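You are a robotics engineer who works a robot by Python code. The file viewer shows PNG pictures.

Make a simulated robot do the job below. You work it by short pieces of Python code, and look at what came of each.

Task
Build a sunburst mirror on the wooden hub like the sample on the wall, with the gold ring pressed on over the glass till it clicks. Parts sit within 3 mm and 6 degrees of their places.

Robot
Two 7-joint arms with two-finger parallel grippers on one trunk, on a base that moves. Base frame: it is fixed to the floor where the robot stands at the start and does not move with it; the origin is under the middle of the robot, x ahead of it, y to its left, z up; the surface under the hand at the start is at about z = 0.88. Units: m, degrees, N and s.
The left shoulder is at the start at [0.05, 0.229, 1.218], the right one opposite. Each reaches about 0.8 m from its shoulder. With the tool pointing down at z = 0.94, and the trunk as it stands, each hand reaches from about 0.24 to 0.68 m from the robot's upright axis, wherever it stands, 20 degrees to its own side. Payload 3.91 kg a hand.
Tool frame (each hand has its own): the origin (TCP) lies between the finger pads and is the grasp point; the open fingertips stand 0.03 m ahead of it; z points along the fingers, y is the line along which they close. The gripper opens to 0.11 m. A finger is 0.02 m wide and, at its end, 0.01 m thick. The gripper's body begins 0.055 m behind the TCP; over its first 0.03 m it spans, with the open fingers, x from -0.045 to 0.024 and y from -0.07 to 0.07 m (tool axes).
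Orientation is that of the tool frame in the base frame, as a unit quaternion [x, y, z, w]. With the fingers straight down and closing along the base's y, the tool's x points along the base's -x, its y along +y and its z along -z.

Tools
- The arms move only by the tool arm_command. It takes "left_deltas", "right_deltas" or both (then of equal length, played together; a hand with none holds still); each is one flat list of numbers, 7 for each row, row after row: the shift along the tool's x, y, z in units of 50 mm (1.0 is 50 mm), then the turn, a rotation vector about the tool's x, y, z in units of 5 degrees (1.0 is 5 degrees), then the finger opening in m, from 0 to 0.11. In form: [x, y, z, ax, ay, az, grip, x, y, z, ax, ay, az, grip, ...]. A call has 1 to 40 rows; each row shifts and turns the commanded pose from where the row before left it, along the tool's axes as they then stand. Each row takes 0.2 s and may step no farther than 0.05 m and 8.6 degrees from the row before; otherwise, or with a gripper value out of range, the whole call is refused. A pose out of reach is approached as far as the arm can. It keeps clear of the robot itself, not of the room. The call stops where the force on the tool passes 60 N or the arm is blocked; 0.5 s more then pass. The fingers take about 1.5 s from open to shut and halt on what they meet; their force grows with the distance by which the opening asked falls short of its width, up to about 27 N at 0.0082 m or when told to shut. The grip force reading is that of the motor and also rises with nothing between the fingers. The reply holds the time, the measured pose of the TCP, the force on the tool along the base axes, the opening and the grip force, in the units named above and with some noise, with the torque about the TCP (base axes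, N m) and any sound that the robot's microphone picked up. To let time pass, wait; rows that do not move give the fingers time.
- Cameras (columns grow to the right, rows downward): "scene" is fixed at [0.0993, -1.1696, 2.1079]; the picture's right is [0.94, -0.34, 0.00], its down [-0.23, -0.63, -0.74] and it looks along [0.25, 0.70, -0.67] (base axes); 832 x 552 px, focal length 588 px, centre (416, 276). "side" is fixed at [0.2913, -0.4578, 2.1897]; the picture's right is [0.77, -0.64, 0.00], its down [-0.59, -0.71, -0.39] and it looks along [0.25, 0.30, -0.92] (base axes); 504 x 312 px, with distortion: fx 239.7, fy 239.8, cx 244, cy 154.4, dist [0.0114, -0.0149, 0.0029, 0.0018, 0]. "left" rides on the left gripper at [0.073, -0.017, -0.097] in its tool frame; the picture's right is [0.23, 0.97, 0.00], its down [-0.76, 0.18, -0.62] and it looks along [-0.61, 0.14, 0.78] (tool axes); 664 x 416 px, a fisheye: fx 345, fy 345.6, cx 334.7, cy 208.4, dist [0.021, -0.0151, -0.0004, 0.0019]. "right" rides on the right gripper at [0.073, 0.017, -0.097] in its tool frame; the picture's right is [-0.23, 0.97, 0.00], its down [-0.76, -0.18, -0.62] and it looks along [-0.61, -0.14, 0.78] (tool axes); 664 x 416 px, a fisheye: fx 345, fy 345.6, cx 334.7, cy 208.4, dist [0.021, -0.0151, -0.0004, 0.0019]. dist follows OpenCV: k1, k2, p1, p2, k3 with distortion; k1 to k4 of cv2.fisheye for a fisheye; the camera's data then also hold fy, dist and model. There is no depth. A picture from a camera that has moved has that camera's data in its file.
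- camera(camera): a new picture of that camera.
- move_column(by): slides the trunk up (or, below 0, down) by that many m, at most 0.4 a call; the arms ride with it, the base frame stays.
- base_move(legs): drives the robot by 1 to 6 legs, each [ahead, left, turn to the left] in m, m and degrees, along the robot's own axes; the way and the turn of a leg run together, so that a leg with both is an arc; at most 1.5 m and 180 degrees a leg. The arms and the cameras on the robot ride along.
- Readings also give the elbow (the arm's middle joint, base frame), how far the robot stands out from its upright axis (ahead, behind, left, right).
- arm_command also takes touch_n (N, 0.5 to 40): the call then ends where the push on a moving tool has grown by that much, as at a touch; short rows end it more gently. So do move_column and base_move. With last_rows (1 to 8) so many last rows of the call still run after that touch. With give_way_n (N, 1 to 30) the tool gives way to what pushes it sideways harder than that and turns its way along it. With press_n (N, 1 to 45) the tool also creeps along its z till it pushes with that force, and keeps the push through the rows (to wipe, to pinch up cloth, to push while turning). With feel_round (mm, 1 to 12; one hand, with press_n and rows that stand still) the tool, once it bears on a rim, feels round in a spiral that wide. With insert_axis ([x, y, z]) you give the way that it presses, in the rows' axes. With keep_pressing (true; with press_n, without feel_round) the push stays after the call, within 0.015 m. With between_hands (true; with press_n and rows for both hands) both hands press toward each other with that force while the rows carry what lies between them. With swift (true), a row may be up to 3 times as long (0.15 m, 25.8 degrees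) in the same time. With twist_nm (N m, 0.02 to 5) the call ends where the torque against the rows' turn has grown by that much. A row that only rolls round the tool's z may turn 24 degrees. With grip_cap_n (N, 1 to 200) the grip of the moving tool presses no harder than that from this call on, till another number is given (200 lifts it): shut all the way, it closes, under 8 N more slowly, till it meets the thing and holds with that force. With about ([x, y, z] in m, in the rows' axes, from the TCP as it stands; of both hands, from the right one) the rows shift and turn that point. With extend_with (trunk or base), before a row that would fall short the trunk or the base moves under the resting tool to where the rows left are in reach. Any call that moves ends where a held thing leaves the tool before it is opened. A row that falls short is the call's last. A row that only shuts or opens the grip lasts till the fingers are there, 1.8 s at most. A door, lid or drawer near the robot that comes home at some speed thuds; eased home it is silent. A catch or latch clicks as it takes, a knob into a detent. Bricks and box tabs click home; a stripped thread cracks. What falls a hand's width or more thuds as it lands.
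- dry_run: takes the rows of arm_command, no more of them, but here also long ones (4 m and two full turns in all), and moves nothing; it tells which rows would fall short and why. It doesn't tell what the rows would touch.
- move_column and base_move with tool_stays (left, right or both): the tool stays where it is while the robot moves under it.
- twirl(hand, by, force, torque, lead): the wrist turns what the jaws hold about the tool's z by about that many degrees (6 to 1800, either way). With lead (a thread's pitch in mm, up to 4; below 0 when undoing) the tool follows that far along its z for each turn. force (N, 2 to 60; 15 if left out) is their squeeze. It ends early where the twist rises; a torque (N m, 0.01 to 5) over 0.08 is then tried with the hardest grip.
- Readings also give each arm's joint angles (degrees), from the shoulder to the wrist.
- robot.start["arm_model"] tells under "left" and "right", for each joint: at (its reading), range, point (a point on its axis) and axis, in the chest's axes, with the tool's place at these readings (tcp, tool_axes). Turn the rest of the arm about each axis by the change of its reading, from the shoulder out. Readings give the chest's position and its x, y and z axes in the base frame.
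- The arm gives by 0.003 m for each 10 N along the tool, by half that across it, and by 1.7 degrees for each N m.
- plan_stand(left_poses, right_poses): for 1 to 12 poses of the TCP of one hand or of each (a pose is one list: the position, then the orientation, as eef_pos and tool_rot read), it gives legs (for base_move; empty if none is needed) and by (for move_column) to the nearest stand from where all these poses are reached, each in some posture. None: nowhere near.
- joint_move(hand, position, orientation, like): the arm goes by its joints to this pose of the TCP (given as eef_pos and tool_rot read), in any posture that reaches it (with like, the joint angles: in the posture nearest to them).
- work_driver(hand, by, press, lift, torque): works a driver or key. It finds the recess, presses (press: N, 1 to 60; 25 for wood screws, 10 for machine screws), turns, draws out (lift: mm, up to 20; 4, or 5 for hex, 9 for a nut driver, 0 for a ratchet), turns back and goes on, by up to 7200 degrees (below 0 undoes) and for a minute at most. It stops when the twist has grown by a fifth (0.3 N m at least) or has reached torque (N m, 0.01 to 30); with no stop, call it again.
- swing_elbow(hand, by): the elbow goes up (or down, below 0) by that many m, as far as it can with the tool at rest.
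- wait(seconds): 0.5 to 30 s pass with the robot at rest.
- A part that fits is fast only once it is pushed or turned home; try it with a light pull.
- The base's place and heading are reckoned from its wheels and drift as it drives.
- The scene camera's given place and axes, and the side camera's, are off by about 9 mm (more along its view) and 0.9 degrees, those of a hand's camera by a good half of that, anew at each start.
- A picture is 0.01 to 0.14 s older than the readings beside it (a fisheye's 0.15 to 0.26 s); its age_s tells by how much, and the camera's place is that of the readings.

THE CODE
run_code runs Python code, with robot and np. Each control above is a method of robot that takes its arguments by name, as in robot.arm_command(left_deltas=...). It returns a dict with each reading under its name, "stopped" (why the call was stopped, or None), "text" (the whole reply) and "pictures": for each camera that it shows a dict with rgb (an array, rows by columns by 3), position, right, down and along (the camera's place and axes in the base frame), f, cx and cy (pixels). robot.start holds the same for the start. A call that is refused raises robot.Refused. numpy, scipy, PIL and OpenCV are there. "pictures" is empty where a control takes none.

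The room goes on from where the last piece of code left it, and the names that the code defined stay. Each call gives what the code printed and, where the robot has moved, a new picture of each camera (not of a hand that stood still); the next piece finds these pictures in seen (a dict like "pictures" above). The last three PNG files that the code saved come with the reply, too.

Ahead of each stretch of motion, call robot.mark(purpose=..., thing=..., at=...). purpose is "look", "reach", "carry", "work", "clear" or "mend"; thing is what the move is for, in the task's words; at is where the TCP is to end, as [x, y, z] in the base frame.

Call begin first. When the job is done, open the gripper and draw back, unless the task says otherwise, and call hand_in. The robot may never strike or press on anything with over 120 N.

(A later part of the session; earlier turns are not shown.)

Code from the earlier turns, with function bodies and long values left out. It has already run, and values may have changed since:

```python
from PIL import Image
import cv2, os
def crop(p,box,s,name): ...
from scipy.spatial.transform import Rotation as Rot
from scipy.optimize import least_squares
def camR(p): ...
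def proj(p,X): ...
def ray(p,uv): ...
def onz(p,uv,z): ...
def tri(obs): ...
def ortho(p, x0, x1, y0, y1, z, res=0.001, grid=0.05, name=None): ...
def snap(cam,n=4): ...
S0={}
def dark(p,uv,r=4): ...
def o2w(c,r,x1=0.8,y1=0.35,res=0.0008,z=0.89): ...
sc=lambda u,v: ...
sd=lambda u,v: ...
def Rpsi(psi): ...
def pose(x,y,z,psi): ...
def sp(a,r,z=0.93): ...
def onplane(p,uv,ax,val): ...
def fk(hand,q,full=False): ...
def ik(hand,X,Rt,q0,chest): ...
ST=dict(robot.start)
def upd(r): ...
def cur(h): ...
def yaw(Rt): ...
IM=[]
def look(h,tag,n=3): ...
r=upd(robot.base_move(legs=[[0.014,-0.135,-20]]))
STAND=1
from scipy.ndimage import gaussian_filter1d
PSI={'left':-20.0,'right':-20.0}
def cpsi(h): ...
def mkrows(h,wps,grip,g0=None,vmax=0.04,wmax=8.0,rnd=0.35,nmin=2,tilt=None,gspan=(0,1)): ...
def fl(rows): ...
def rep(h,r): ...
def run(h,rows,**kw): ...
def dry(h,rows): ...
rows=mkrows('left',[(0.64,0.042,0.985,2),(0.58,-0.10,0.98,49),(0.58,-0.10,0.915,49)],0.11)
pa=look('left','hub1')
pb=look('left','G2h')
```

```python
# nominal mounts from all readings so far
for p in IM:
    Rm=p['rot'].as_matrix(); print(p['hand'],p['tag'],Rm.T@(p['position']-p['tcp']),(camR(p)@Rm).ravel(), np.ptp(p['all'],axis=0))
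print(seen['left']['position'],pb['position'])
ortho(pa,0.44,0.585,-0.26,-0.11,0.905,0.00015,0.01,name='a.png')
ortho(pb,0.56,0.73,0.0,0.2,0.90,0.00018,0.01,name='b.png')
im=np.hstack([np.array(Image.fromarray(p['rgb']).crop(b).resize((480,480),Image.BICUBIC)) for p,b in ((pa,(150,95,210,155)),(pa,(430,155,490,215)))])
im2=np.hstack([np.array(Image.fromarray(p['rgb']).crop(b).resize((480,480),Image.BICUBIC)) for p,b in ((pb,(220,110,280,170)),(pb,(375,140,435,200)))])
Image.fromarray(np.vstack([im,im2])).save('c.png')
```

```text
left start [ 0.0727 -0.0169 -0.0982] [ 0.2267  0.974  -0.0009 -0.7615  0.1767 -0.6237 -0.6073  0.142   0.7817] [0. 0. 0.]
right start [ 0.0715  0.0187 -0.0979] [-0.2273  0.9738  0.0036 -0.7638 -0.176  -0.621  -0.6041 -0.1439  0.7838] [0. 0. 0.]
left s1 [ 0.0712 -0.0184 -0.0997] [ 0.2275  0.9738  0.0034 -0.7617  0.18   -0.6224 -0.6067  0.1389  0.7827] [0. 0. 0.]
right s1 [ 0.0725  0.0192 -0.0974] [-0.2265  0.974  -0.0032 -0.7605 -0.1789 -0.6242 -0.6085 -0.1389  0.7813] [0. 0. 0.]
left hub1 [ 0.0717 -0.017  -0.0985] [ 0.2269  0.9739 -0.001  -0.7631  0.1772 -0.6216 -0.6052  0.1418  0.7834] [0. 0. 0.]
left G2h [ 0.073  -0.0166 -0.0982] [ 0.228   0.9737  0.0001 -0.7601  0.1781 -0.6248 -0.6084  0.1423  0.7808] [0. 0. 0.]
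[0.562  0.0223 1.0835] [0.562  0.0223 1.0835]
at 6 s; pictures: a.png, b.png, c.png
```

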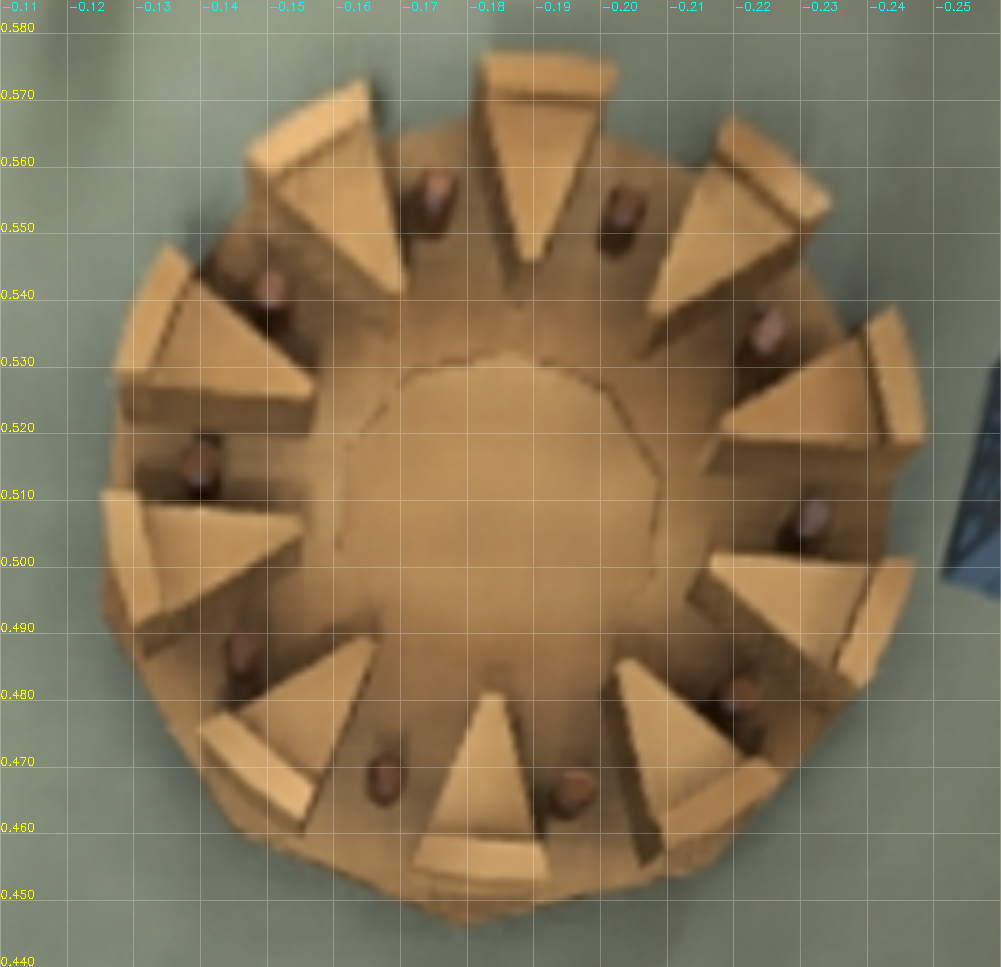

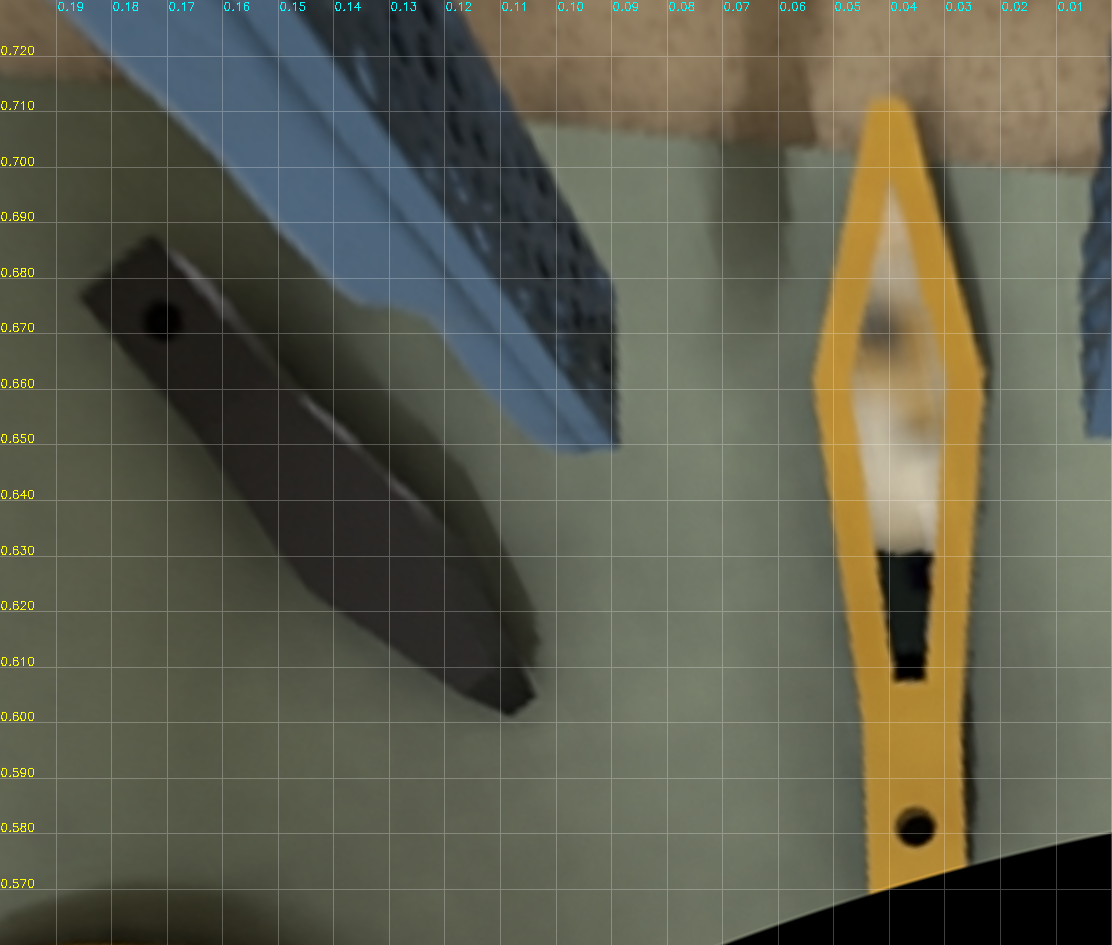

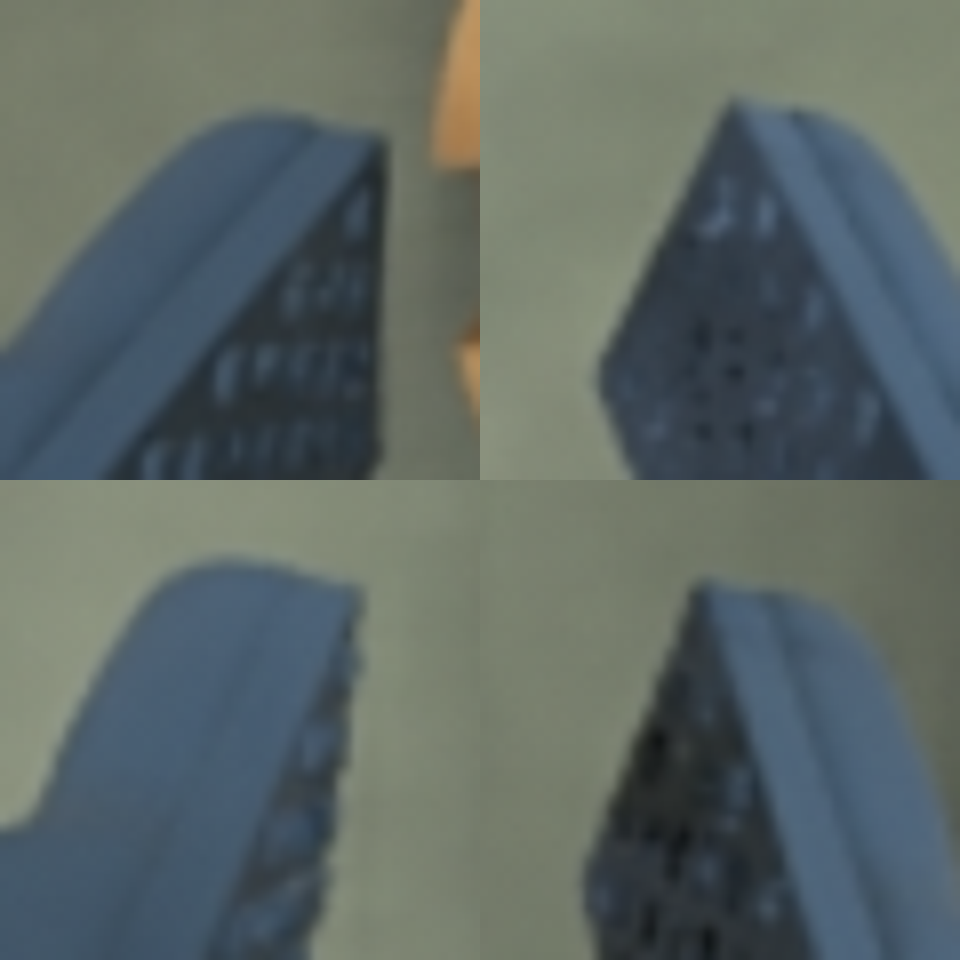

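```python
def nomR(h):
    s=1 if h=='left' else -1
    r=np.array([0.228*s,0.9737,0]); a=np.array([-0.6066,0.142*s,0.7822]); r/=np.linalg.norm(r); a-=r*(a@r); a/=np.linalg.norm(a)
    return np.array([r,np.cross(a,r),a])
NOMT={'left':np.array([0.073,-0.017,-0.097]),'right':np.array([0.073,0.017,-0.097])}
def toolfromcam(p,h):
    Rt=Rot.from_matrix(camR(p).T@nomR(h)); return p['position']-Rt.apply(NOMT[h]),Rt
def toolfk(r,h):
    x,Rm=fk(h,r[h+'_joint angles']); C=np.array(r['chest axes']).T
    return C@x+np.array(r['chest position']),Rot.from_matrix(C@Rm)
def desc(x,Rt): return np.r_[x*1000,yaw(Rt),np.degrees(Rt.as_matrix()[:2,2])].round(2)
print('last',desc(*cur('left')),desc(*toolfromcam(pb,'left')),desc(*toolfk(ST,'left')))
print(dark(pb,(348,17),9))
for i in range(3):
    r=upd(robot.wait(seconds=0.5)); p,_=snap('left',1); pr,_=snap('right',1)
    print(r['time_s'],desc(*cur('left')),desc(*toolfromcam(p,'left')),desc(*toolfk(r,'left')),dark(p,(348,17),9))
    print('    R',desc(*cur('right')),desc(*toolfromcam(pr,'right')),desc(*toolfk(r,'right')))
```

```text
last [633.9   41.3  984.9    1.72  -0.35   0.11] [634.09  41.71 986.27   1.72  -0.22   0.14] [632.76  41.9  985.82   1.81  -0.28   0.11]
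[348.3348  15.9666]
6.6 [633.8   41.   985.1    1.72  -0.34  -0.01] [634.    41.4  986.45   1.68  -0.16   0.15] [632.3   41.55 985.77   1.71  -0.29   0.1 ] [348.8499  15.2179]
    R [ 239.7  -471.6  1159.1   -20.15   -0.13   -0.09] [ 241.32 -469.4  1159.65  -20.05    0.04    0.  ] [ 239.4  -471.13 1160.51  -20.12    0.09    0.04]
7.1 [633.8   40.9  985.1    1.72  -0.34  -0.01] [633.99  41.28 986.54   1.68  -0.16   0.15] [632.3   41.55 985.77   1.71  -0.29   0.1 ] [349.1601  15.4017]
    R [ 239.7  -471.6  1159.1   -20.15   -0.13   -0.09] [ 241.32 -469.4  1159.64  -20.05    0.04    0.  ] [ 239.4  -471.13 1160.51  -20.12    0.09    0.04]
7.6 [633.8   40.9  985.1    1.72  -0.34  -0.01] [633.98  41.4  986.44   1.69  -0.17   0.15] [632.3   41.55 985.77   1.71  -0.29   0.1 ] [349.0818  15.4456]
    R [ 239.7  -471.6  1159.1   -20.15   -0.13   -0.09] [ 241.32 -469.51 1159.65  -20.06    0.04   -0.  ] [ 239.4  -471.13 1160.51  -20.12    0.09    0.04]
at 8 s; pictures: scene, side
```

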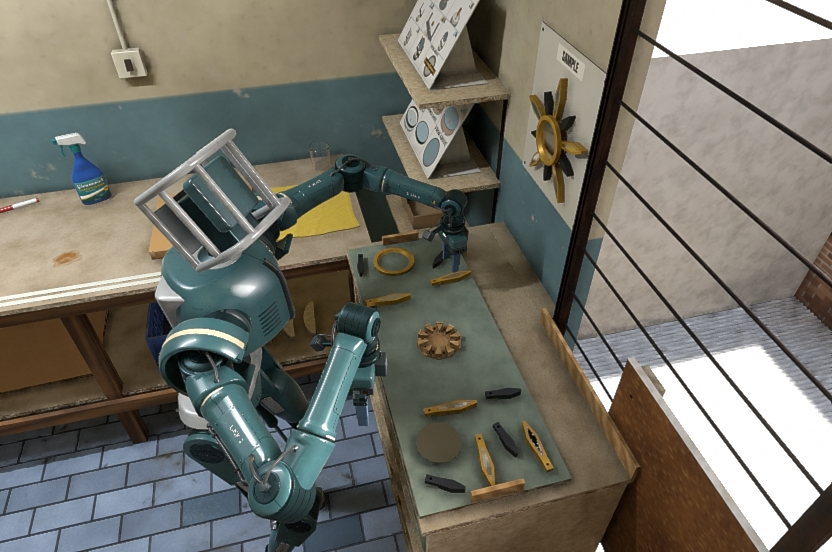

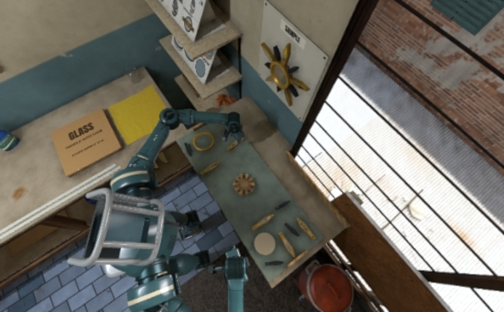

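```python
IM.pop(); pb=look('left','G2h')
for p in IM:
    if p['hand']=='left' and 'q' in p:
        d=dict(ST); d['left_joint angles']=p['q']
        print(p['tag'],desc(p['tcp'],p['rot']),desc(*toolfromcam(p,'left')),desc(*toolfk(d,'left')))
print(np.array([0.49,-0.155,1.02])-[0.4024,-0.2113,1.1697],np.array([0.632,0.042,0.985])-[0.4883,-0.1562,1.02])
def toolcam(h,cal=np.zeros(6)):
    p=dict(S0[h]); R_=nomR(h)@Rot.from_rotvec(cal[3:]).as_matrix().T
    p['position']=NOMT[h]+cal[:3]; p['right'],p['down'],p['along']=R_; return p
tc=toolcam('left')
for w in (0.11,0.055):
    print(w,proj(tc,[[0.01,-w/2,0.03],[-0.01,-w/2,0.03],[0.01,w/2,0.03],[-0.01,w/2,0.03]]).round(1).tolist())
print(np.array([[388,135],[383,465]])/8+[150,95]-.5,np.array([[735-480,97],[596-480,385]])/8+[430,155]-.5)
print(np.array([[362,588-480]])/8+[220,110]-.5,np.array([[702-480,578-480],[583-480,875-480]])/8+[375,140]-.5, ST['left_gripper_width'])
```

```text
s1 [ 402.4  -211.3  1169.7   -20.04    0.02    0.11] [ 403.52 -213.61 1172.35  -20.07   -0.05   -0.07] [ 400.87 -212.41 1170.36  -20.05    0.03    0.01]
hub1 [ 488.3  -156.2  1020.    -13.89    0.1    -0.13] [ 489.34 -156.53 1021.4   -13.96   -0.     -0.07] [ 488.2  -156.22 1020.69  -13.9     0.05   -0.04]
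G2h [633.8   40.9  985.1    1.72  -0.34  -0.01] [633.98  41.4  986.44   1.69  -0.17   0.15] [632.3   41.55 985.77   1.71  -0.29   0.1 ]
[ 0.0876  0.0563 -0.1497] [ 0.1437  0.1982 -0.035 ]
0.11 [[209.3, 115.7], [207.7, 156.8], [458.9, 167.6], [441.8, 202.0]]
0.055 [[274.1, 126.8], [267.9, 167.6], [402.8, 153.8], [388.2, 190.9]]
[[198.    111.375]
 [197.375 152.625]] [[461.375 166.625]
 [444.    202.625]]
[[264.75 123.  ]] [[402.25  151.75 ]
 [387.375 188.875]] 0.0543
at 8 s; pictures: none, as the robot has not moved
```

```python
from scipy.ndimage import map_coordinates, binary_dilation
import copy, time
for p in IM:
    h=p['hand']
    d=dict(robot.start) if p['stand']==0 else dict(ST)
    if p['stand']: d[h+'_joint angles']=p['q']
    p['fk']=toolfk(d,h); p['rd']=(p['tcp'],p['rot']); p['cm']=toolfromcam(p,h)
def cur(h): return toolfk(ST,h)
def look(h,tag,n=3):
    p,_=snap(h,n); p['hand']=h; p['tag']=tag; p['stand']=STAND; p['q']=np.array(ST[h+'_joint angles']); p['w']=ST[h+'_gripper_width']
    p['fk']=toolfk(ST,h); p['rd']=(np.array(ST[h+'_eef_pos']),Rot.from_quat(ST[h+'_tool_rot'])); p['cm']=toolfromcam(p,h); p['id']=len(IM)
    IM.append(p); return p
for i,p in enumerate(IM): p['id']=i
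SRC='fk'
# parameters in mm and degrees
PR={'cal_left':np.zeros(6),'cal_right':np.zeros(6),'st0':np.zeros(3),'st1':np.zeros(3),'st2':np.zeros(3),'arm_left':np.zeros(3),'arm_right':np.zeros(3),
    'hub':np.array([513.,-186,905,13.0]),'hubs':np.array([8.9,32.5,55.,61.,3.,46.,-10.]),
    'gs':np.array([13.,8.5,20.,80.,15.,130.,3.,3.4,18.,10.]),'bs':np.array([13.,8.5,20.,53.,13.,83.,3.,3.4,18.,10.]),'zt':np.array([902.]),
    'G2':np.array([581.,35.5,2.2]),'B2':np.array([672.,170.5,-132]),'G1':np.array([377.,20,-4.5]),'B1':np.array([402.,237,-103]),
    'G3':np.array([408.,-398,-6]),'B3':np.array([571.,-404,-12]),'B5':np.array([347.,-570,-35]),'G5':np.array([497.,-507,-99]),'B4':np.array([552.,-490,-86]),'G4':np.array([612.,-620,89])}
def Rz(a):
    a=np.radians(a); c,s=np.cos(a),np.sin(a); return np.array([[c,-s,0],[s,c,0],[0,0,1.]])
HC=np.array([0.51,-0.18,0])
def toolpose(p,Q):
    x,Rt=p[SRC]; Rm=Rt.as_matrix(); st=Q['st%d'%p['stand']]; Z=Rz(st[2])
    x=Z@(x-HC)+HC+np.r_[st[:2],0]/1000+Q['arm_'+p['hand']]/1000; Rm=Z@Rm
    e=Q.get('e%d'%p['id'])
    if e is not None: x=x+e[:3]/1000; Rm=Rot.from_rotvec(np.radians(e[3:])).as_matrix()@Rm
    return x,Rm
def vcam(p,Q,tool=False):
    h=p['hand']; x,Rm=(np.zeros(3),np.eye(3)) if tool else toolpose(p,Q); c=Q['cal_'+h]
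    A=nomR(h)@Rot.from_rotvec(np.radians(c[3:])).as_matrix().T@Rm.T
    v=dict(p); v['position']=x+Rm@(NOMT[h]+c[:3]/1000); v['right'],v['down'],v['along']=A; return v
def seg(a,b,n,out,m=0.12):
    a=np.array(a,float); b=np.array(b,float); t=np.linspace(m,1-m,n)[:,None]
    T=(b-a)/np.linalg.norm(b-a)
    return np.hstack([a+(b-a)*t,np.tile(T,(n,1)),np.tile(np.array(out,float),(n,1))])
def xf(E,Rm,t):
    return np.hstack([E[:,:3]@Rm.T/1000+t,E[:,3:6]@Rm.T,E[:,6:9]@Rm.T])
def hubedges(Q):
    hw,r0,r1,r2,hl,rp,zf=Q['hubs']; a1=np.sqrt(r1**2-hw**2); a2=np.sqrt(r2**2-hw**2)
    E=[seg((r0,s*hw,0),(a1-1,s*hw,0),7,(0,-s,0)) for s in (1,-1)]+[seg((a1,s*hw,hl),(a2,s*hw,hl),2,(0,-s,0),0.35) for s in (1,-1)]
    an=np.radians(18+np.linspace(-7,7,6)); cs=np.c_[np.cos(an),np.sin(an),0*an]
    E.append(np.hstack([cs*r2+[0,0,hl],cs[:,[1,0,2]]*[-1,1,0],cs]))
    E=np.vstack(E); x,y,z,a=Q['hub']
    return np.vstack([xf(E,Rz(a+36*k),np.array([x,y,z])/1000) for k in range(10)])
def raylocal(s):
    a,n,b,c,w,L,t,rho,H,h1=s; E=[]; dep=[]
    for sg in (1,-1):
        for A,B,k,d in (((-a,n),(b,n),10,h1),((b,n),(c,w),16,H),((c,w),(L,t),12,H)):
            nn=np.array([-(B[1]-A[1]),sg*(B[0]-A[0]),0.]); nn/=np.linalg.norm(nn)
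            E.append(seg((A[0],sg*A[1],0),(B[0],sg*B[1],0),k,nn,0.08)); dep+=[d]*k
    E.append(seg((-a,-n,0),(-a,n,0),6,(-1,0,0),0.2)); dep+=[h1]*6
    E.append(seg((L,-t,0),(L,t,0),2,(1,0,0),0.35)); dep+=[H]*2
    an=np.arange(12)*np.pi/6; cs=np.c_[np.cos(an),np.sin(an),0*an]
    E.append(np.hstack([cs*rho,cs[:,[1,0,2]]*[-1,1,0],-cs])); dep+=[0]*12
    E=np.vstack(E); dep=np.array(dep); B=E[dep>0].copy(); B[:,2]-=dep[dep>0]
    return np.vstack([E,B]),np.r_[np.where(dep>0,0,1),np.full(len(B),2)]
FL=np.diag([-1.,1,-1])
def raypose(name,Q,p=None):
    if name.startswith('h'):   # held: hole in the flipped tool frame (ahead, left, up), yaw, pitch, roll
        v=Q[name]; x,Rm=toolpose(p,Q); Rm=Rm@FL
        return Rm@Rot.from_euler('ZYX',v[3:6],degrees=True).as_matrix(),x+Rm@v[:3]/1000
    v=Q[name]; return Rz(v[2]),np.array([v[0],v[1],Q['zt'][0]+(v[3] if len(v)>3 else 0)])/1000
def edges(name,Q,p):
    if name=='hub': E=hubedges(Q); return E,np.zeros(len(E),int)
    E,k=raylocal(Q['gs' if 'G' in name else 'bs']); return xf(E,*raypose(name,Q,p)),k
BODY={'left':[(0,290),(30,225),(65,212),(95,225),(100,240),(250,268),(400,293),(530,300),(575,305),(605,385),(664,416),(0,416)],
      'right':[(60,416),(78,340),(100,275),(200,270),(350,250),(490,222),(575,205),(610,265),(600,310),(650,416)]}
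def gmask(p):
    if 'mask' not in p:
        f=cv2.GaussianBlur(p['rgb'].astype(np.float32),(0,0),1.0)
        m=((f[...,2]>f[...,0]*1.22+4)).astype(np.uint8); m=cv2.morphologyEx(m,cv2.MORPH_CLOSE,np.ones((7,7),np.uint8)); m=cv2.morphologyEx(m,cv2.MORPH_OPEN,np.ones((5,5),np.uint8))
        cv2.fillPoly(m,[np.array(BODY[p['hand']],np.int32)],1)
        v=vcam(p,PR,True)
        for s in (1,-1):
            pts=[[x,s*(p['w']/2+y),z] for x in (-.01,.01) for y in (0,.008) for z in (-.05,-0.01,.03)]
            cv2.fillConvexPoly(m,cv2.convexHull(proj(v,pts).round().astype(np.int32)),1)
        p['mask']=cv2.dilate(m,np.ones((5,5),np.uint8))>0
    return p['mask']
def raymask(p,name,Q,grow=5):
    s=Q['gs' if 'G' in name else 'bs']; a,n,b,c,w,L,t,rho,H,h1=s; Rm,tt=raypose(name,Q,p); v=vcam(p,Q); m=np.zeros(p['rgb'].shape[:2],np.uint8)
    for A,B,d in (((-a,n),(b,n),h1),((b,n),(c,w),H),((c,w),(L,t),H)):
        pts=np.array([[q[0],sg*q[1],z] for q in (A,B) for sg in (1,-1) for z in (0,-d)])/1000@Rm.T+tt
        cv2.fillConvexPoly(m,cv2.convexHull(proj(v,pts).round().astype(np.int32)),1)
    return cv2.dilate(m,np.ones((grow,grow),np.uint8))>0
def measure(p,name,Q,rad,occ=()):
    v=vcam(p,Q); E,kind=edges(name,Q,p); X=E[:,:3]
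    uv=proj(v,X); t=proj(v,X+E[:,3:6]*1e-4)-uv; t/=np.linalg.norm(t,axis=1)[:,None]
    n=t[:,::-1]*[1,-1]; o=proj(v,X+E[:,6:9]*1e-4)-uv; n*=np.sign((n*o).sum(1))[:,None]
    facing=((v['position']-X)*E[:,6:9]).sum(1)>0
    f=p['rgb'].astype(float); lum=np.log(f.mean(2)+12)
    if name=='hub': ch=[np.log(f[...,0]+12)+0.6*(np.log(f[...,0]+12)-np.log(f[...,2]+12))]*3; ok=np.ones(len(X),bool); pol=np.ones(len(X))
    elif 'G' in name:
        y=(f[...,0]-f[...,2])/120; sat=np.log(f[...,0]+12)-np.log(f[...,2]+12)
        ch=[y,y,sat]; ok=(kind<2)|facing; pol=np.ones(len(X))
    else:
        ch=[f[...,1]/100,lum,f[...,1]/100]; ok=(kind==1)|((kind==0)&~facing)|((kind==2)&facing); pol=np.where(kind==1,1,-1.)
    if name!='hub' and 'G' in name:   # a thin visible side face blurs both of its edges
        it=np.where(kind==0)[0]; ib=np.where(kind==2)[0]; wd=np.abs(((uv[ib]-uv[it])*n[it]).sum(1))
        ok[it[facing[it]&(wd<2.5)&(wd>0.4)]]=False; ok[ib[wd<2.5]]=False
    M=gmask(p).copy()
    for o_ in occ: M|=raymask(p,o_,Q)
    Hh,Ww=M.shape; ok&=(uv[:,0]>3)&(uv[:,0]<Ww-4)&(uv[:,1]>2)&(uv[:,1]<Hh-3)
    ui=np.clip(uv.round().astype(int),0,[Ww-1,Hh-1]); ok&=~M[ui[:,1],ui[:,0]]
    s=np.arange(-rad-0.75,rad+0.76,0.25); prof=np.zeros((len(X),len(s)))
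    for k in np.unique(kind):
        i=np.where((kind==k)&ok)[0]
        for dt in (-0.7,0,0.7):
            q=uv[i,None,:]+s[None,:,None]*n[i,None,:]+dt*t[i,None,:]
            if len(i): prof[i]+=cv2.remap(ch[k].astype(np.float32),q[...,0].astype(np.float32),q[...,1].astype(np.float32),cv2.INTER_CUBIC,borderMode=cv2.BORDER_REPLICATE)/3
    g=-gaussian_filter1d(prof,2.0,axis=1,order=1,mode='nearest')*4*pol[:,None]
    j=np.argmax(g*np.exp(-0.5*(s/(rad*1.2))**2),1); ok&=(j>1)&(j<len(s)-2); j=np.clip(j,1,len(s)-2); ii=np.arange(len(X))
    a,b,c=g[ii,j-1],g[ii,j],g[ii,j+1]; ok&=b>0.04
    off=s[j]+0.25*np.clip(0.5*(a-c)/np.minimum(a-2*b+c,-1e-9),-1,1)
    i=np.where(ok)[0]
    return dict(p=p,name=name,i=i,uv=(uv+n*off[:,None])[i],n=n[i],w=np.where(kind[i]==2,0.4,1.0)*np.clip(b[i]/0.12,0.3,1))
def solve(Q,obs,free,prior={},extra=None,pr=True):
    keys=[(k,np.arange(len(Q[k]))) if isinstance(k,str) else (k[0],np.array(k[1])) for k in free]
    def un(x):
        q=dict(Q); o=0
        for k,ix in keys: q[k]=Q[k].astype(float).copy(); q[k][ix]=x[o:o+len(ix)]; o+=len(ix)
        return q
    def one(q,o,cache):
        p=o['p']
        if p['id'] not in cache: cache[p['id']]=vcam(p,q)
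        ck=(o['name'],p['id']) if o['name'][0]=='h' and o['name']!='hub' else o['name']
        if ck not in cache: cache[ck]=edges(o['name'],q,p)[0]
        return ((proj(cache[p['id']],cache[ck][o['i'],:3])-o['uv'])*o['n']).sum(1)
    def f(x):
        q=un(x); out=[]; cache={}
        for o in obs:
            r=one(q,o,cache)/0.5; out.append(o['w']*np.sign(r)*np.sqrt(np.log1p(r*r))*0.7)
        for k,(m,sg) in prior.items(): out.append((q[k]-m)/sg)
        if extra: out.append(extra(q))
        return np.concatenate(out)
    x0=np.concatenate([Q[k][ix] for k,ix in keys]).astype(float)
    def jac(x):
        f0=f(x); return np.stack([(f(x+1e-3*e)-f0)/1e-3 for e in np.eye(len(x))],1)
    s=least_squares(f,x0,jac=jac,method='lm',max_nfev=8); q=un(s.x)
    sd=np.sqrt(np.diag(np.linalg.pinv(s.jac.T@s.jac)))
    if pr:
        o=0
        for k,ix in keys: print(' ',k,np.round(q[k],2),'+-',np.round(sd[o:o+len(ix)],2)); o+=len(ix)
        print('  res',[(o['p']['id'],o['name'],len(o['i']),round(float(np.median(np.abs(one(q,o,{})))),2)) for o in obs if len(o['i'])],'cost %.1f'%s.cost)
    return q
def fit(Q,items,free,prior={},rads=(8,4,2,2),extra=None,pr=True):
    for j,rad in enumerate(rads):
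        obs=[measure(it[0],it[1],Q,rad,it[2] if len(it)>2 else ()) for it in items]; obs=[o for o in obs if len(o['i'])]
        Q=solve(Q,obs,free,prior,extra,pr and j==len(rads)-1)
    return Q,obs
def show(p,names,Q,name,obs=(),box=None,s=None):
    v=vcam(p,Q); U=[(proj(v,edges(nm,Q,p)[0][:,:3]),edges(nm,Q,p)[1]) for nm in names]; A=np.vstack([u for u,k in U])
    if box is None: box=(int(max(A[:,0].min()-15,0)),int(max(A[:,1].min()-15,0)),int(min(A[:,0].max()+15,664)),int(min(A[:,1].max()+15,416)))
    if s is None: s=max(1,int(min(1100/(box[2]-box[0]),900/(box[3]-box[1]))))
    im=np.array(Image.fromarray(p['rgb']).crop(box).resize(((box[2]-box[0])*s,(box[3]-box[1])*s),Image.BICUBIC))
    for u,k in U:
        for q,kk in zip(u,k): cv2.circle(im,tuple(((q-box[:2]+.5)*s).round().astype(int).tolist()),2 if kk<2 else 1,(255,0,0) if kk<2 else (0,255,255),-1)
    for o in obs:
        if o['p'] is p:
            for q in o['uv']: cv2.circle(im,tuple(((q-box[:2]+.5)*s).round().astype(int).tolist()),1,(0,255,0),-1)
    if name: Image.fromarray(im).save(name)
    return im
t0=time.time()
Q,ob=fit(PR,[(pa,'hub')],[('hub',[0,1,3]),('hubs',[0,3,4])],rads=(3,2,2)); show(pa,['hub'],Q,'a.png',ob)
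Q,ob=fit(Q,[(pb,'G2'),(pb,'B2')],['G2','B2',('gs',[1,2,3,4,5,6,7]),('bs',[1,3,4,5,6])],rads=(4,2,2)); show(pb,['G2','B2'],Q,'b.png',ob)
print(time.time()-t0,[(p['id'],p['hand'],p['tag']) for p in IM])
```

```text
hub [ 512.42 -186.17  905.     13.13] +- [0.07 0.06 0.05]
  hubs [  8.59  32.5   55.    61.     3.01  46.   -10.  ] +- [0.04 0.11 0.24]
  res [(4, 'hub', 233, 0.18)] cost 12.2
  G2 [578.76  35.17   2.26] +- [0.15 0.08 0.07]
  B2 [ 668.03  168.49 -139.33] +- [0.25 0.26 1.14]
  gs [ 13.     8.73  19.04  79.9   15.18 128.54   3.37   3.25  18.    10.  ] +- [0.09 2.32 0.95 0.19 0.49 0.25 0.11]
  bs [13.    8.68 20.   40.69 22.81 82.64 10.62  3.4  18.   10.  ] +- [0.34 1.99 1.26 9.09 3.29]
  res [(5, 'G2', 71, 0.07), (5, 'B2', 55, 0.19)] cost 3.2
0.6566274166107178 [(0, 'left', 'start'), (1, 'right', 'start'), (2, 'left', 's1'), (3, 'right', 's1'), (4, 'left', 'hub1'), (5, 'left', 'G2h')]
at 8 s; pictures: a.png, b.png
```

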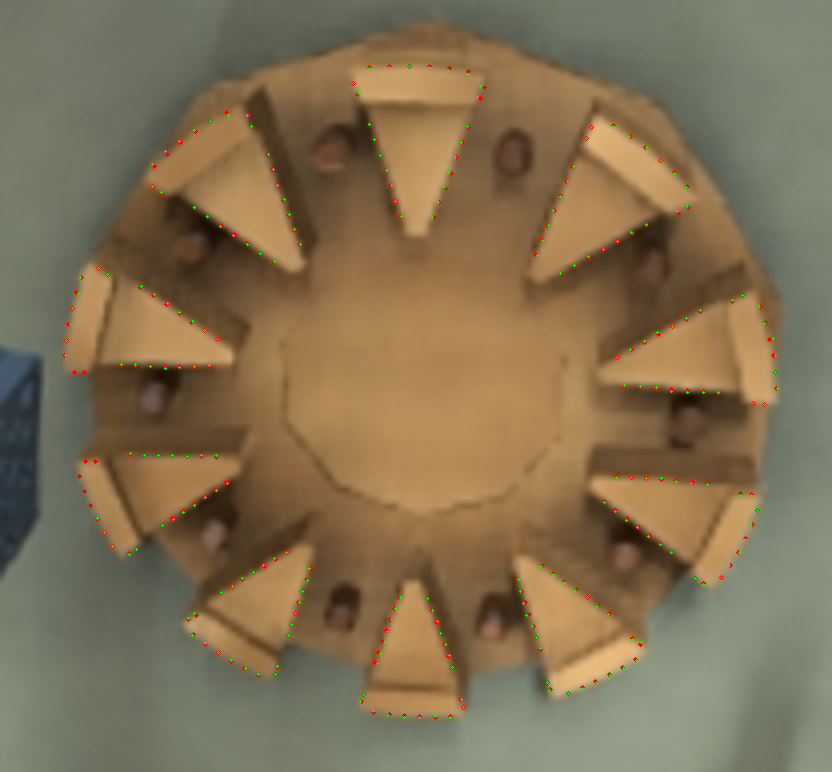

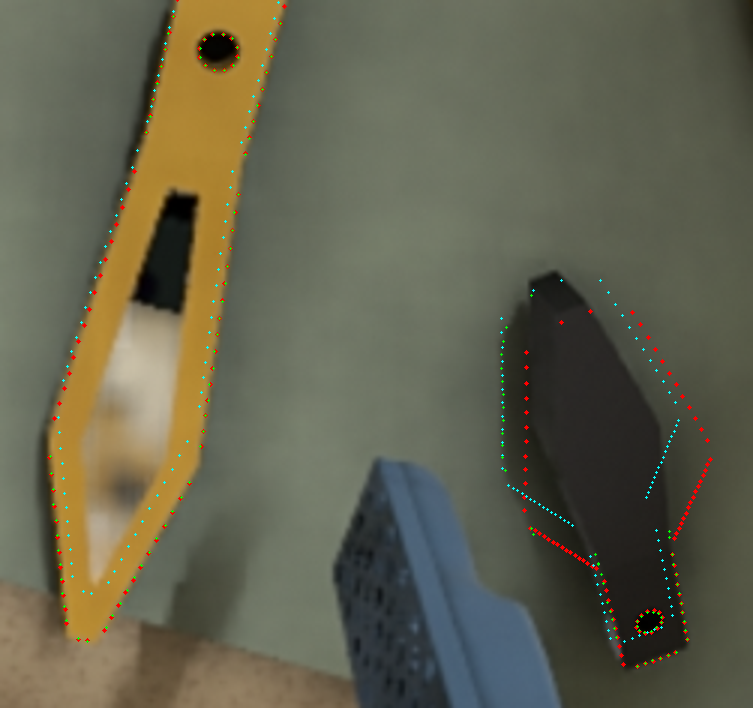

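```python
import inspect
_meas=measure
def measure(p,name,Q,rad,occ=()):
    if 'B' in name and rad>2:
        f=p['rgb'].astype(float); c=2*(np.log(f[...,1]+12)-np.log(0.6*f[...,2]+0.4*f[...,0]+12))+0.3*np.log(f[...,1]+12)
        gmask(p); p2=dict(p); g=c*120; m=f.mean(2)
        p2['rgb']=np.stack([(3*m-g)/2,g,(3*m-g)/2],-1)
        o=_meas(p2,name,Q,rad,occ); o['p']=p; return o
    return _meas(p,name,Q,rad,occ)
PR.update(hub=Q['hub'],hubs=Q['hubs'],gs=Q['gs'],G2=Q['G2']); PR['B2']=np.array([668,168.5,-139.]); PR['bs']=np.array([13,8.7,19,52,13,83,3.3,3.25,18,10.])
Q,ob=fit(PR,[(pb,'B2')],['B2',('bs',[3,4,5])],rads=(4,3,2,1.5)); show(pb,['B2'],Q,'a.png',ob)
PR.update(B2=Q['B2'],bs=Q['bs'])
FING={'left':[(0.11,-1,1,(198,111.4)),(0.11,-1,-1,(197.4,152.6)),(0.11,1,1,(461.4,166.6)),(0.11,1,-1,(444,202.6)),(0.0543,-1,1,(264.75,123)),(0.0543,1,1,(402.25,151.75)),(0.0543,1,-1,(387.4,188.9))]}
PR['fing']=np.array([10.,30.,0.])
def fres(q):
    out=[]
    for h,L_ in FING.items():
        v=vcam(S0[h],q,True); a,b,c=q['fing']/1000
        out.append(((proj(v,[[sx*a,sy*(w/2+c),b] for w,sy,sx,_ in L_])-[u for *_,u in L_])/0.6).ravel())
    return np.concatenate(out)
CP=(np.zeros(6),np.array([3,3,3,.4,.4,.4]))
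Qf=solve(PR,[],['cal_left','fing'],{'cal_left':CP,'fing':(np.array([10,30,0.]),np.array([.5,1,.3]))},fres); print(fres(Qf)*0.6)
# each item fitted alone first, to get its edge points
items=[(0,'hub'),(1,'hub'),(2,'hub'),(3,'hub'),(4,'hub'),(0,'G2'),(2,'G2'),(5,'G2'),(4,'G2'),(0,'G1'),(1,'G1'),(2,'G1'),(4,'G1'),(1,'G3'),(2,'G3'),(4,'G3'),(0,'B2'),(5,'B2'),(2,'B2'),(0,'B1'),(2,'B1'),(2,'B3'),(1,'B3'),(4,'B3'),(2,'G5'),(1,'B5'),(2,'B5'),(3,'B5')]
OBS=[]; tiles=[]
for i,nm in items:
    try:
        q,ob=fit(PR,[(IM[i],nm)],[('hub',[0,1,3])] if nm=='hub' else [nm],{nm:(PR[nm],10.)},rads=(8,5,3,2,1.5) if nm!='hub' else (4,3,2,1.5),pr=False)
        print(i,nm,q[nm].round(1),len(ob[0]['i'])); OBS+=ob
        t=show(IM[i],[nm],q,None,ob,s=3); k=250/max(t.shape[:2]); t=cv2.resize(t,None,fx=k,fy=k,interpolation=cv2.INTER_AREA); T_=np.zeros((252,252,3),np.uint8); T_[:t.shape[0],:t.shape[1]]=t; cv2.putText(T_,'%d %s'%(i,nm),(2,245),0,.5,(255,255,255)); tiles.append(T_)
    except Exception as e: print(i,nm,'fail',e)
while len(tiles)%6: tiles.append(np.zeros((252,252,3),np.uint8))
Image.fromarray(np.vstack([np.hstack(tiles[k:k+6]) for k in range(0,len(tiles),6)])).save('b.png')
```

```text
B2 [ 668.05  168.49 -139.14] +- [0.19 0.18 0.25]
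  bs [13.    8.7  19.   52.62 11.96 84.89  3.3   3.25 18.   10.  ] +- [1.07 0.33 0.85]
  res [(5, 'B2', 67, 0.09)] cost 1.0
  cal_left [-3.73  3.47  4.8   0.35 -0.08 -0.07] +- [0.87 0.84 1.18 0.28 0.37 0.18]
  fing [ 9.68 29.47  0.59] +- [0.12 0.95 0.22]
  res [] cost 9.3
[-0.059  -0.1082 -0.4768  0.2892  0.1024  0.1761 -0.0481 -0.9769  0.9554 -0.0897 -0.326   0.0523 -0.2195  0.6392]
0 hub [ 512.1 -184.7  905.    13.3] 237
1 hub [ 509.5 -184.6  905.    12.9] 236
2 hub [ 512.6 -184.5  905.    13.1] 239
3 hub [ 508.4 -190.5  905.    12.6] 239
4 hub [ 512.4 -186.2  905.    13.1] 233
0 G2 [581.3  40.    2.4] 85
2 G2 [587.2  45.7   2.4] 112
5 G2 [578.8  35.2   2.3] 71
4 G2 [579.9  38.4  -4.5] 41
0 G1 [367.8  18.9  -5.1] 45
1 G1 [373.3  16.   -4.2] 124
2 G1 [373.1  23.1  -4.6] 134
4 G1 [367.8  25.8  -4.6] 69
1 G3 [ 405.1 -394.7   -8. ] 119
2 G3 [ 403.3 -400.1   -7. ] 62
4 G3 [ 402.4 -406.5   -7.2] 134
0 B2 [ 671.4  168.1 -139.8] 96
5 B2 [ 668.1  168.5 -139.1] 67
2 B2 [ 676.   175.4 -138.9] 90
0 B1 [ 398.5  229.4 -103.7] 64
2 B1 [ 401.2  238.7 -104.4] 72
2 B3 [ 568.7 -404.   -10.5] 96
1 B3 [ 565.3 -398.6  -10.7] 68
4 B3 [ 571.3 -410.7  -11.3] 27
2 G5 [ 489.4 -510.7  -99.7] 95
1 B5 [ 345.5 -563.4  -34.6] 94
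2 B5 [ 343.8 -570.8  -34.6] 94
3 B5 [ 342.7 -567.   -35.1] 93
at 8 s; pictures: a.png, b.png
```

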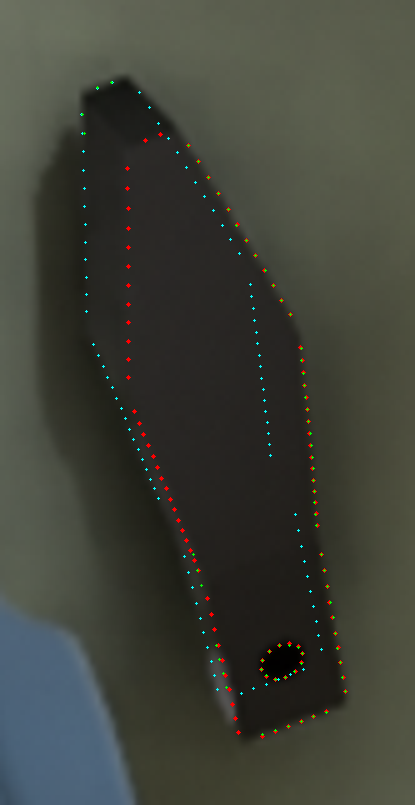

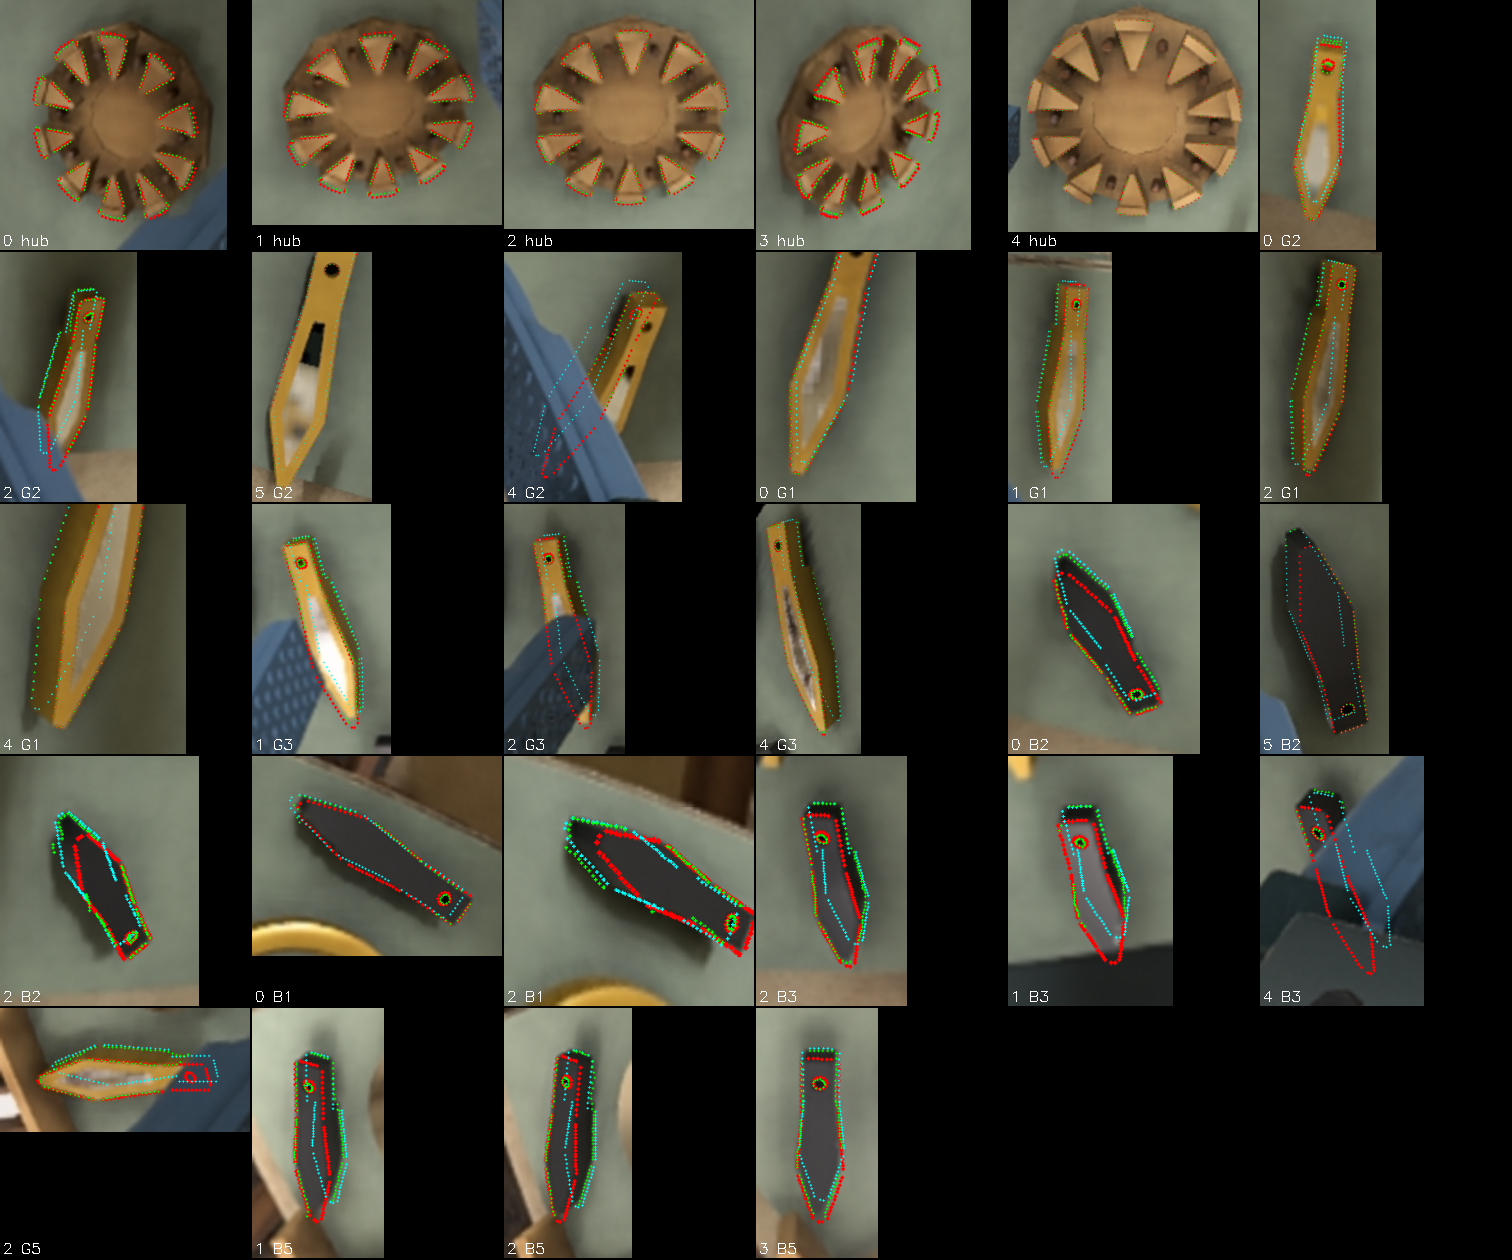

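```python
p=IM[1]
im=np.hstack([np.array(Image.fromarray(p['rgb']).crop(b).resize((480,480),Image.BICUBIC)) for b in ((175,150,235,210),(430,100,490,160))])
p=IM[3]
im2=np.hstack([np.array(Image.fromarray(p['rgb']).crop(b).resize((480,480),Image.BICUBIC)) for b in ((175,150,235,210),(430,100,490,160))])
Image.fromarray(np.vstack([im,im2])).save('a.png')
bad=[(4,'G2'),(4,'B3')]
OBS=[o for o in OBS if (o['p']['id'],o['name']) not in bad]; ITEMS=[(IM[i],nm) for i,nm in items if (i,nm) not in bad]
EP=(np.zeros(6),np.array([.4,.4,.4,.06,.06,.06]))
for src in ('fk','rd','cm'):
    SRC=src; Q=dict(PR)
    for p in IM: Q['e%d'%p['id']]=np.zeros(6)
    pri={'cal_left':CP,'cal_right':CP,'fing':(np.array([10,30,0.]),np.array([.5,1,.3])),'st0':(np.zeros(3),np.array([4,4,.5])),'arm_right':(np.zeros(3),1.5)}
    pri.update({'e%d'%p['id']:EP for p in IM})
    free=['cal_left','cal_right','fing','st0','arm_right','hub',('hubs',[0,3,4]),'gs','bs','zt','G1','G2','G3','G5','B1','B2','B3','B5']+['e%d'%p['id'] for p in IM]
    Q=solve(Q,OBS,free,pri,fres,False); Q=solve(Q,OBS,free,pri,fres,False)
    print(src); Q,ob=fit(Q,ITEMS,free,pri,(2,1.5),fres)
    if src=='fk': Qfk=Q
SRC='fk'
```

```text
Traceback (most recent call last):
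  File "code19", line 16, in <module>
    Q=solve(Q,OBS,free,pri,fres,False); Q=solve(Q,OBS,free,pri,fres,False)
  File "code17", line 141, in solve
    s=least_squares(f,x0,jac=jac,method='lm',max_nfev=8); q=un(s.x)
  File "code17", line 134, in f
    r=one(q,o,cache)/0.5; out.append(o['w']*np.sign(r)*np.sqrt(np.log1p(r*r))*0.7)
      ~~~^^^^^^^^^^^
  File "code17", line 130, in one
    return ((proj(cache[p['id']],cache[ck][o['i'],:3])-o['uv'])*o['n']).sum(1)
                                 ~~~~~~~~~^^^^^^^^^^^
IndexError: index 172 is out of bounds for axis 0 with size 154
at 8 s; pictures: a.png
```

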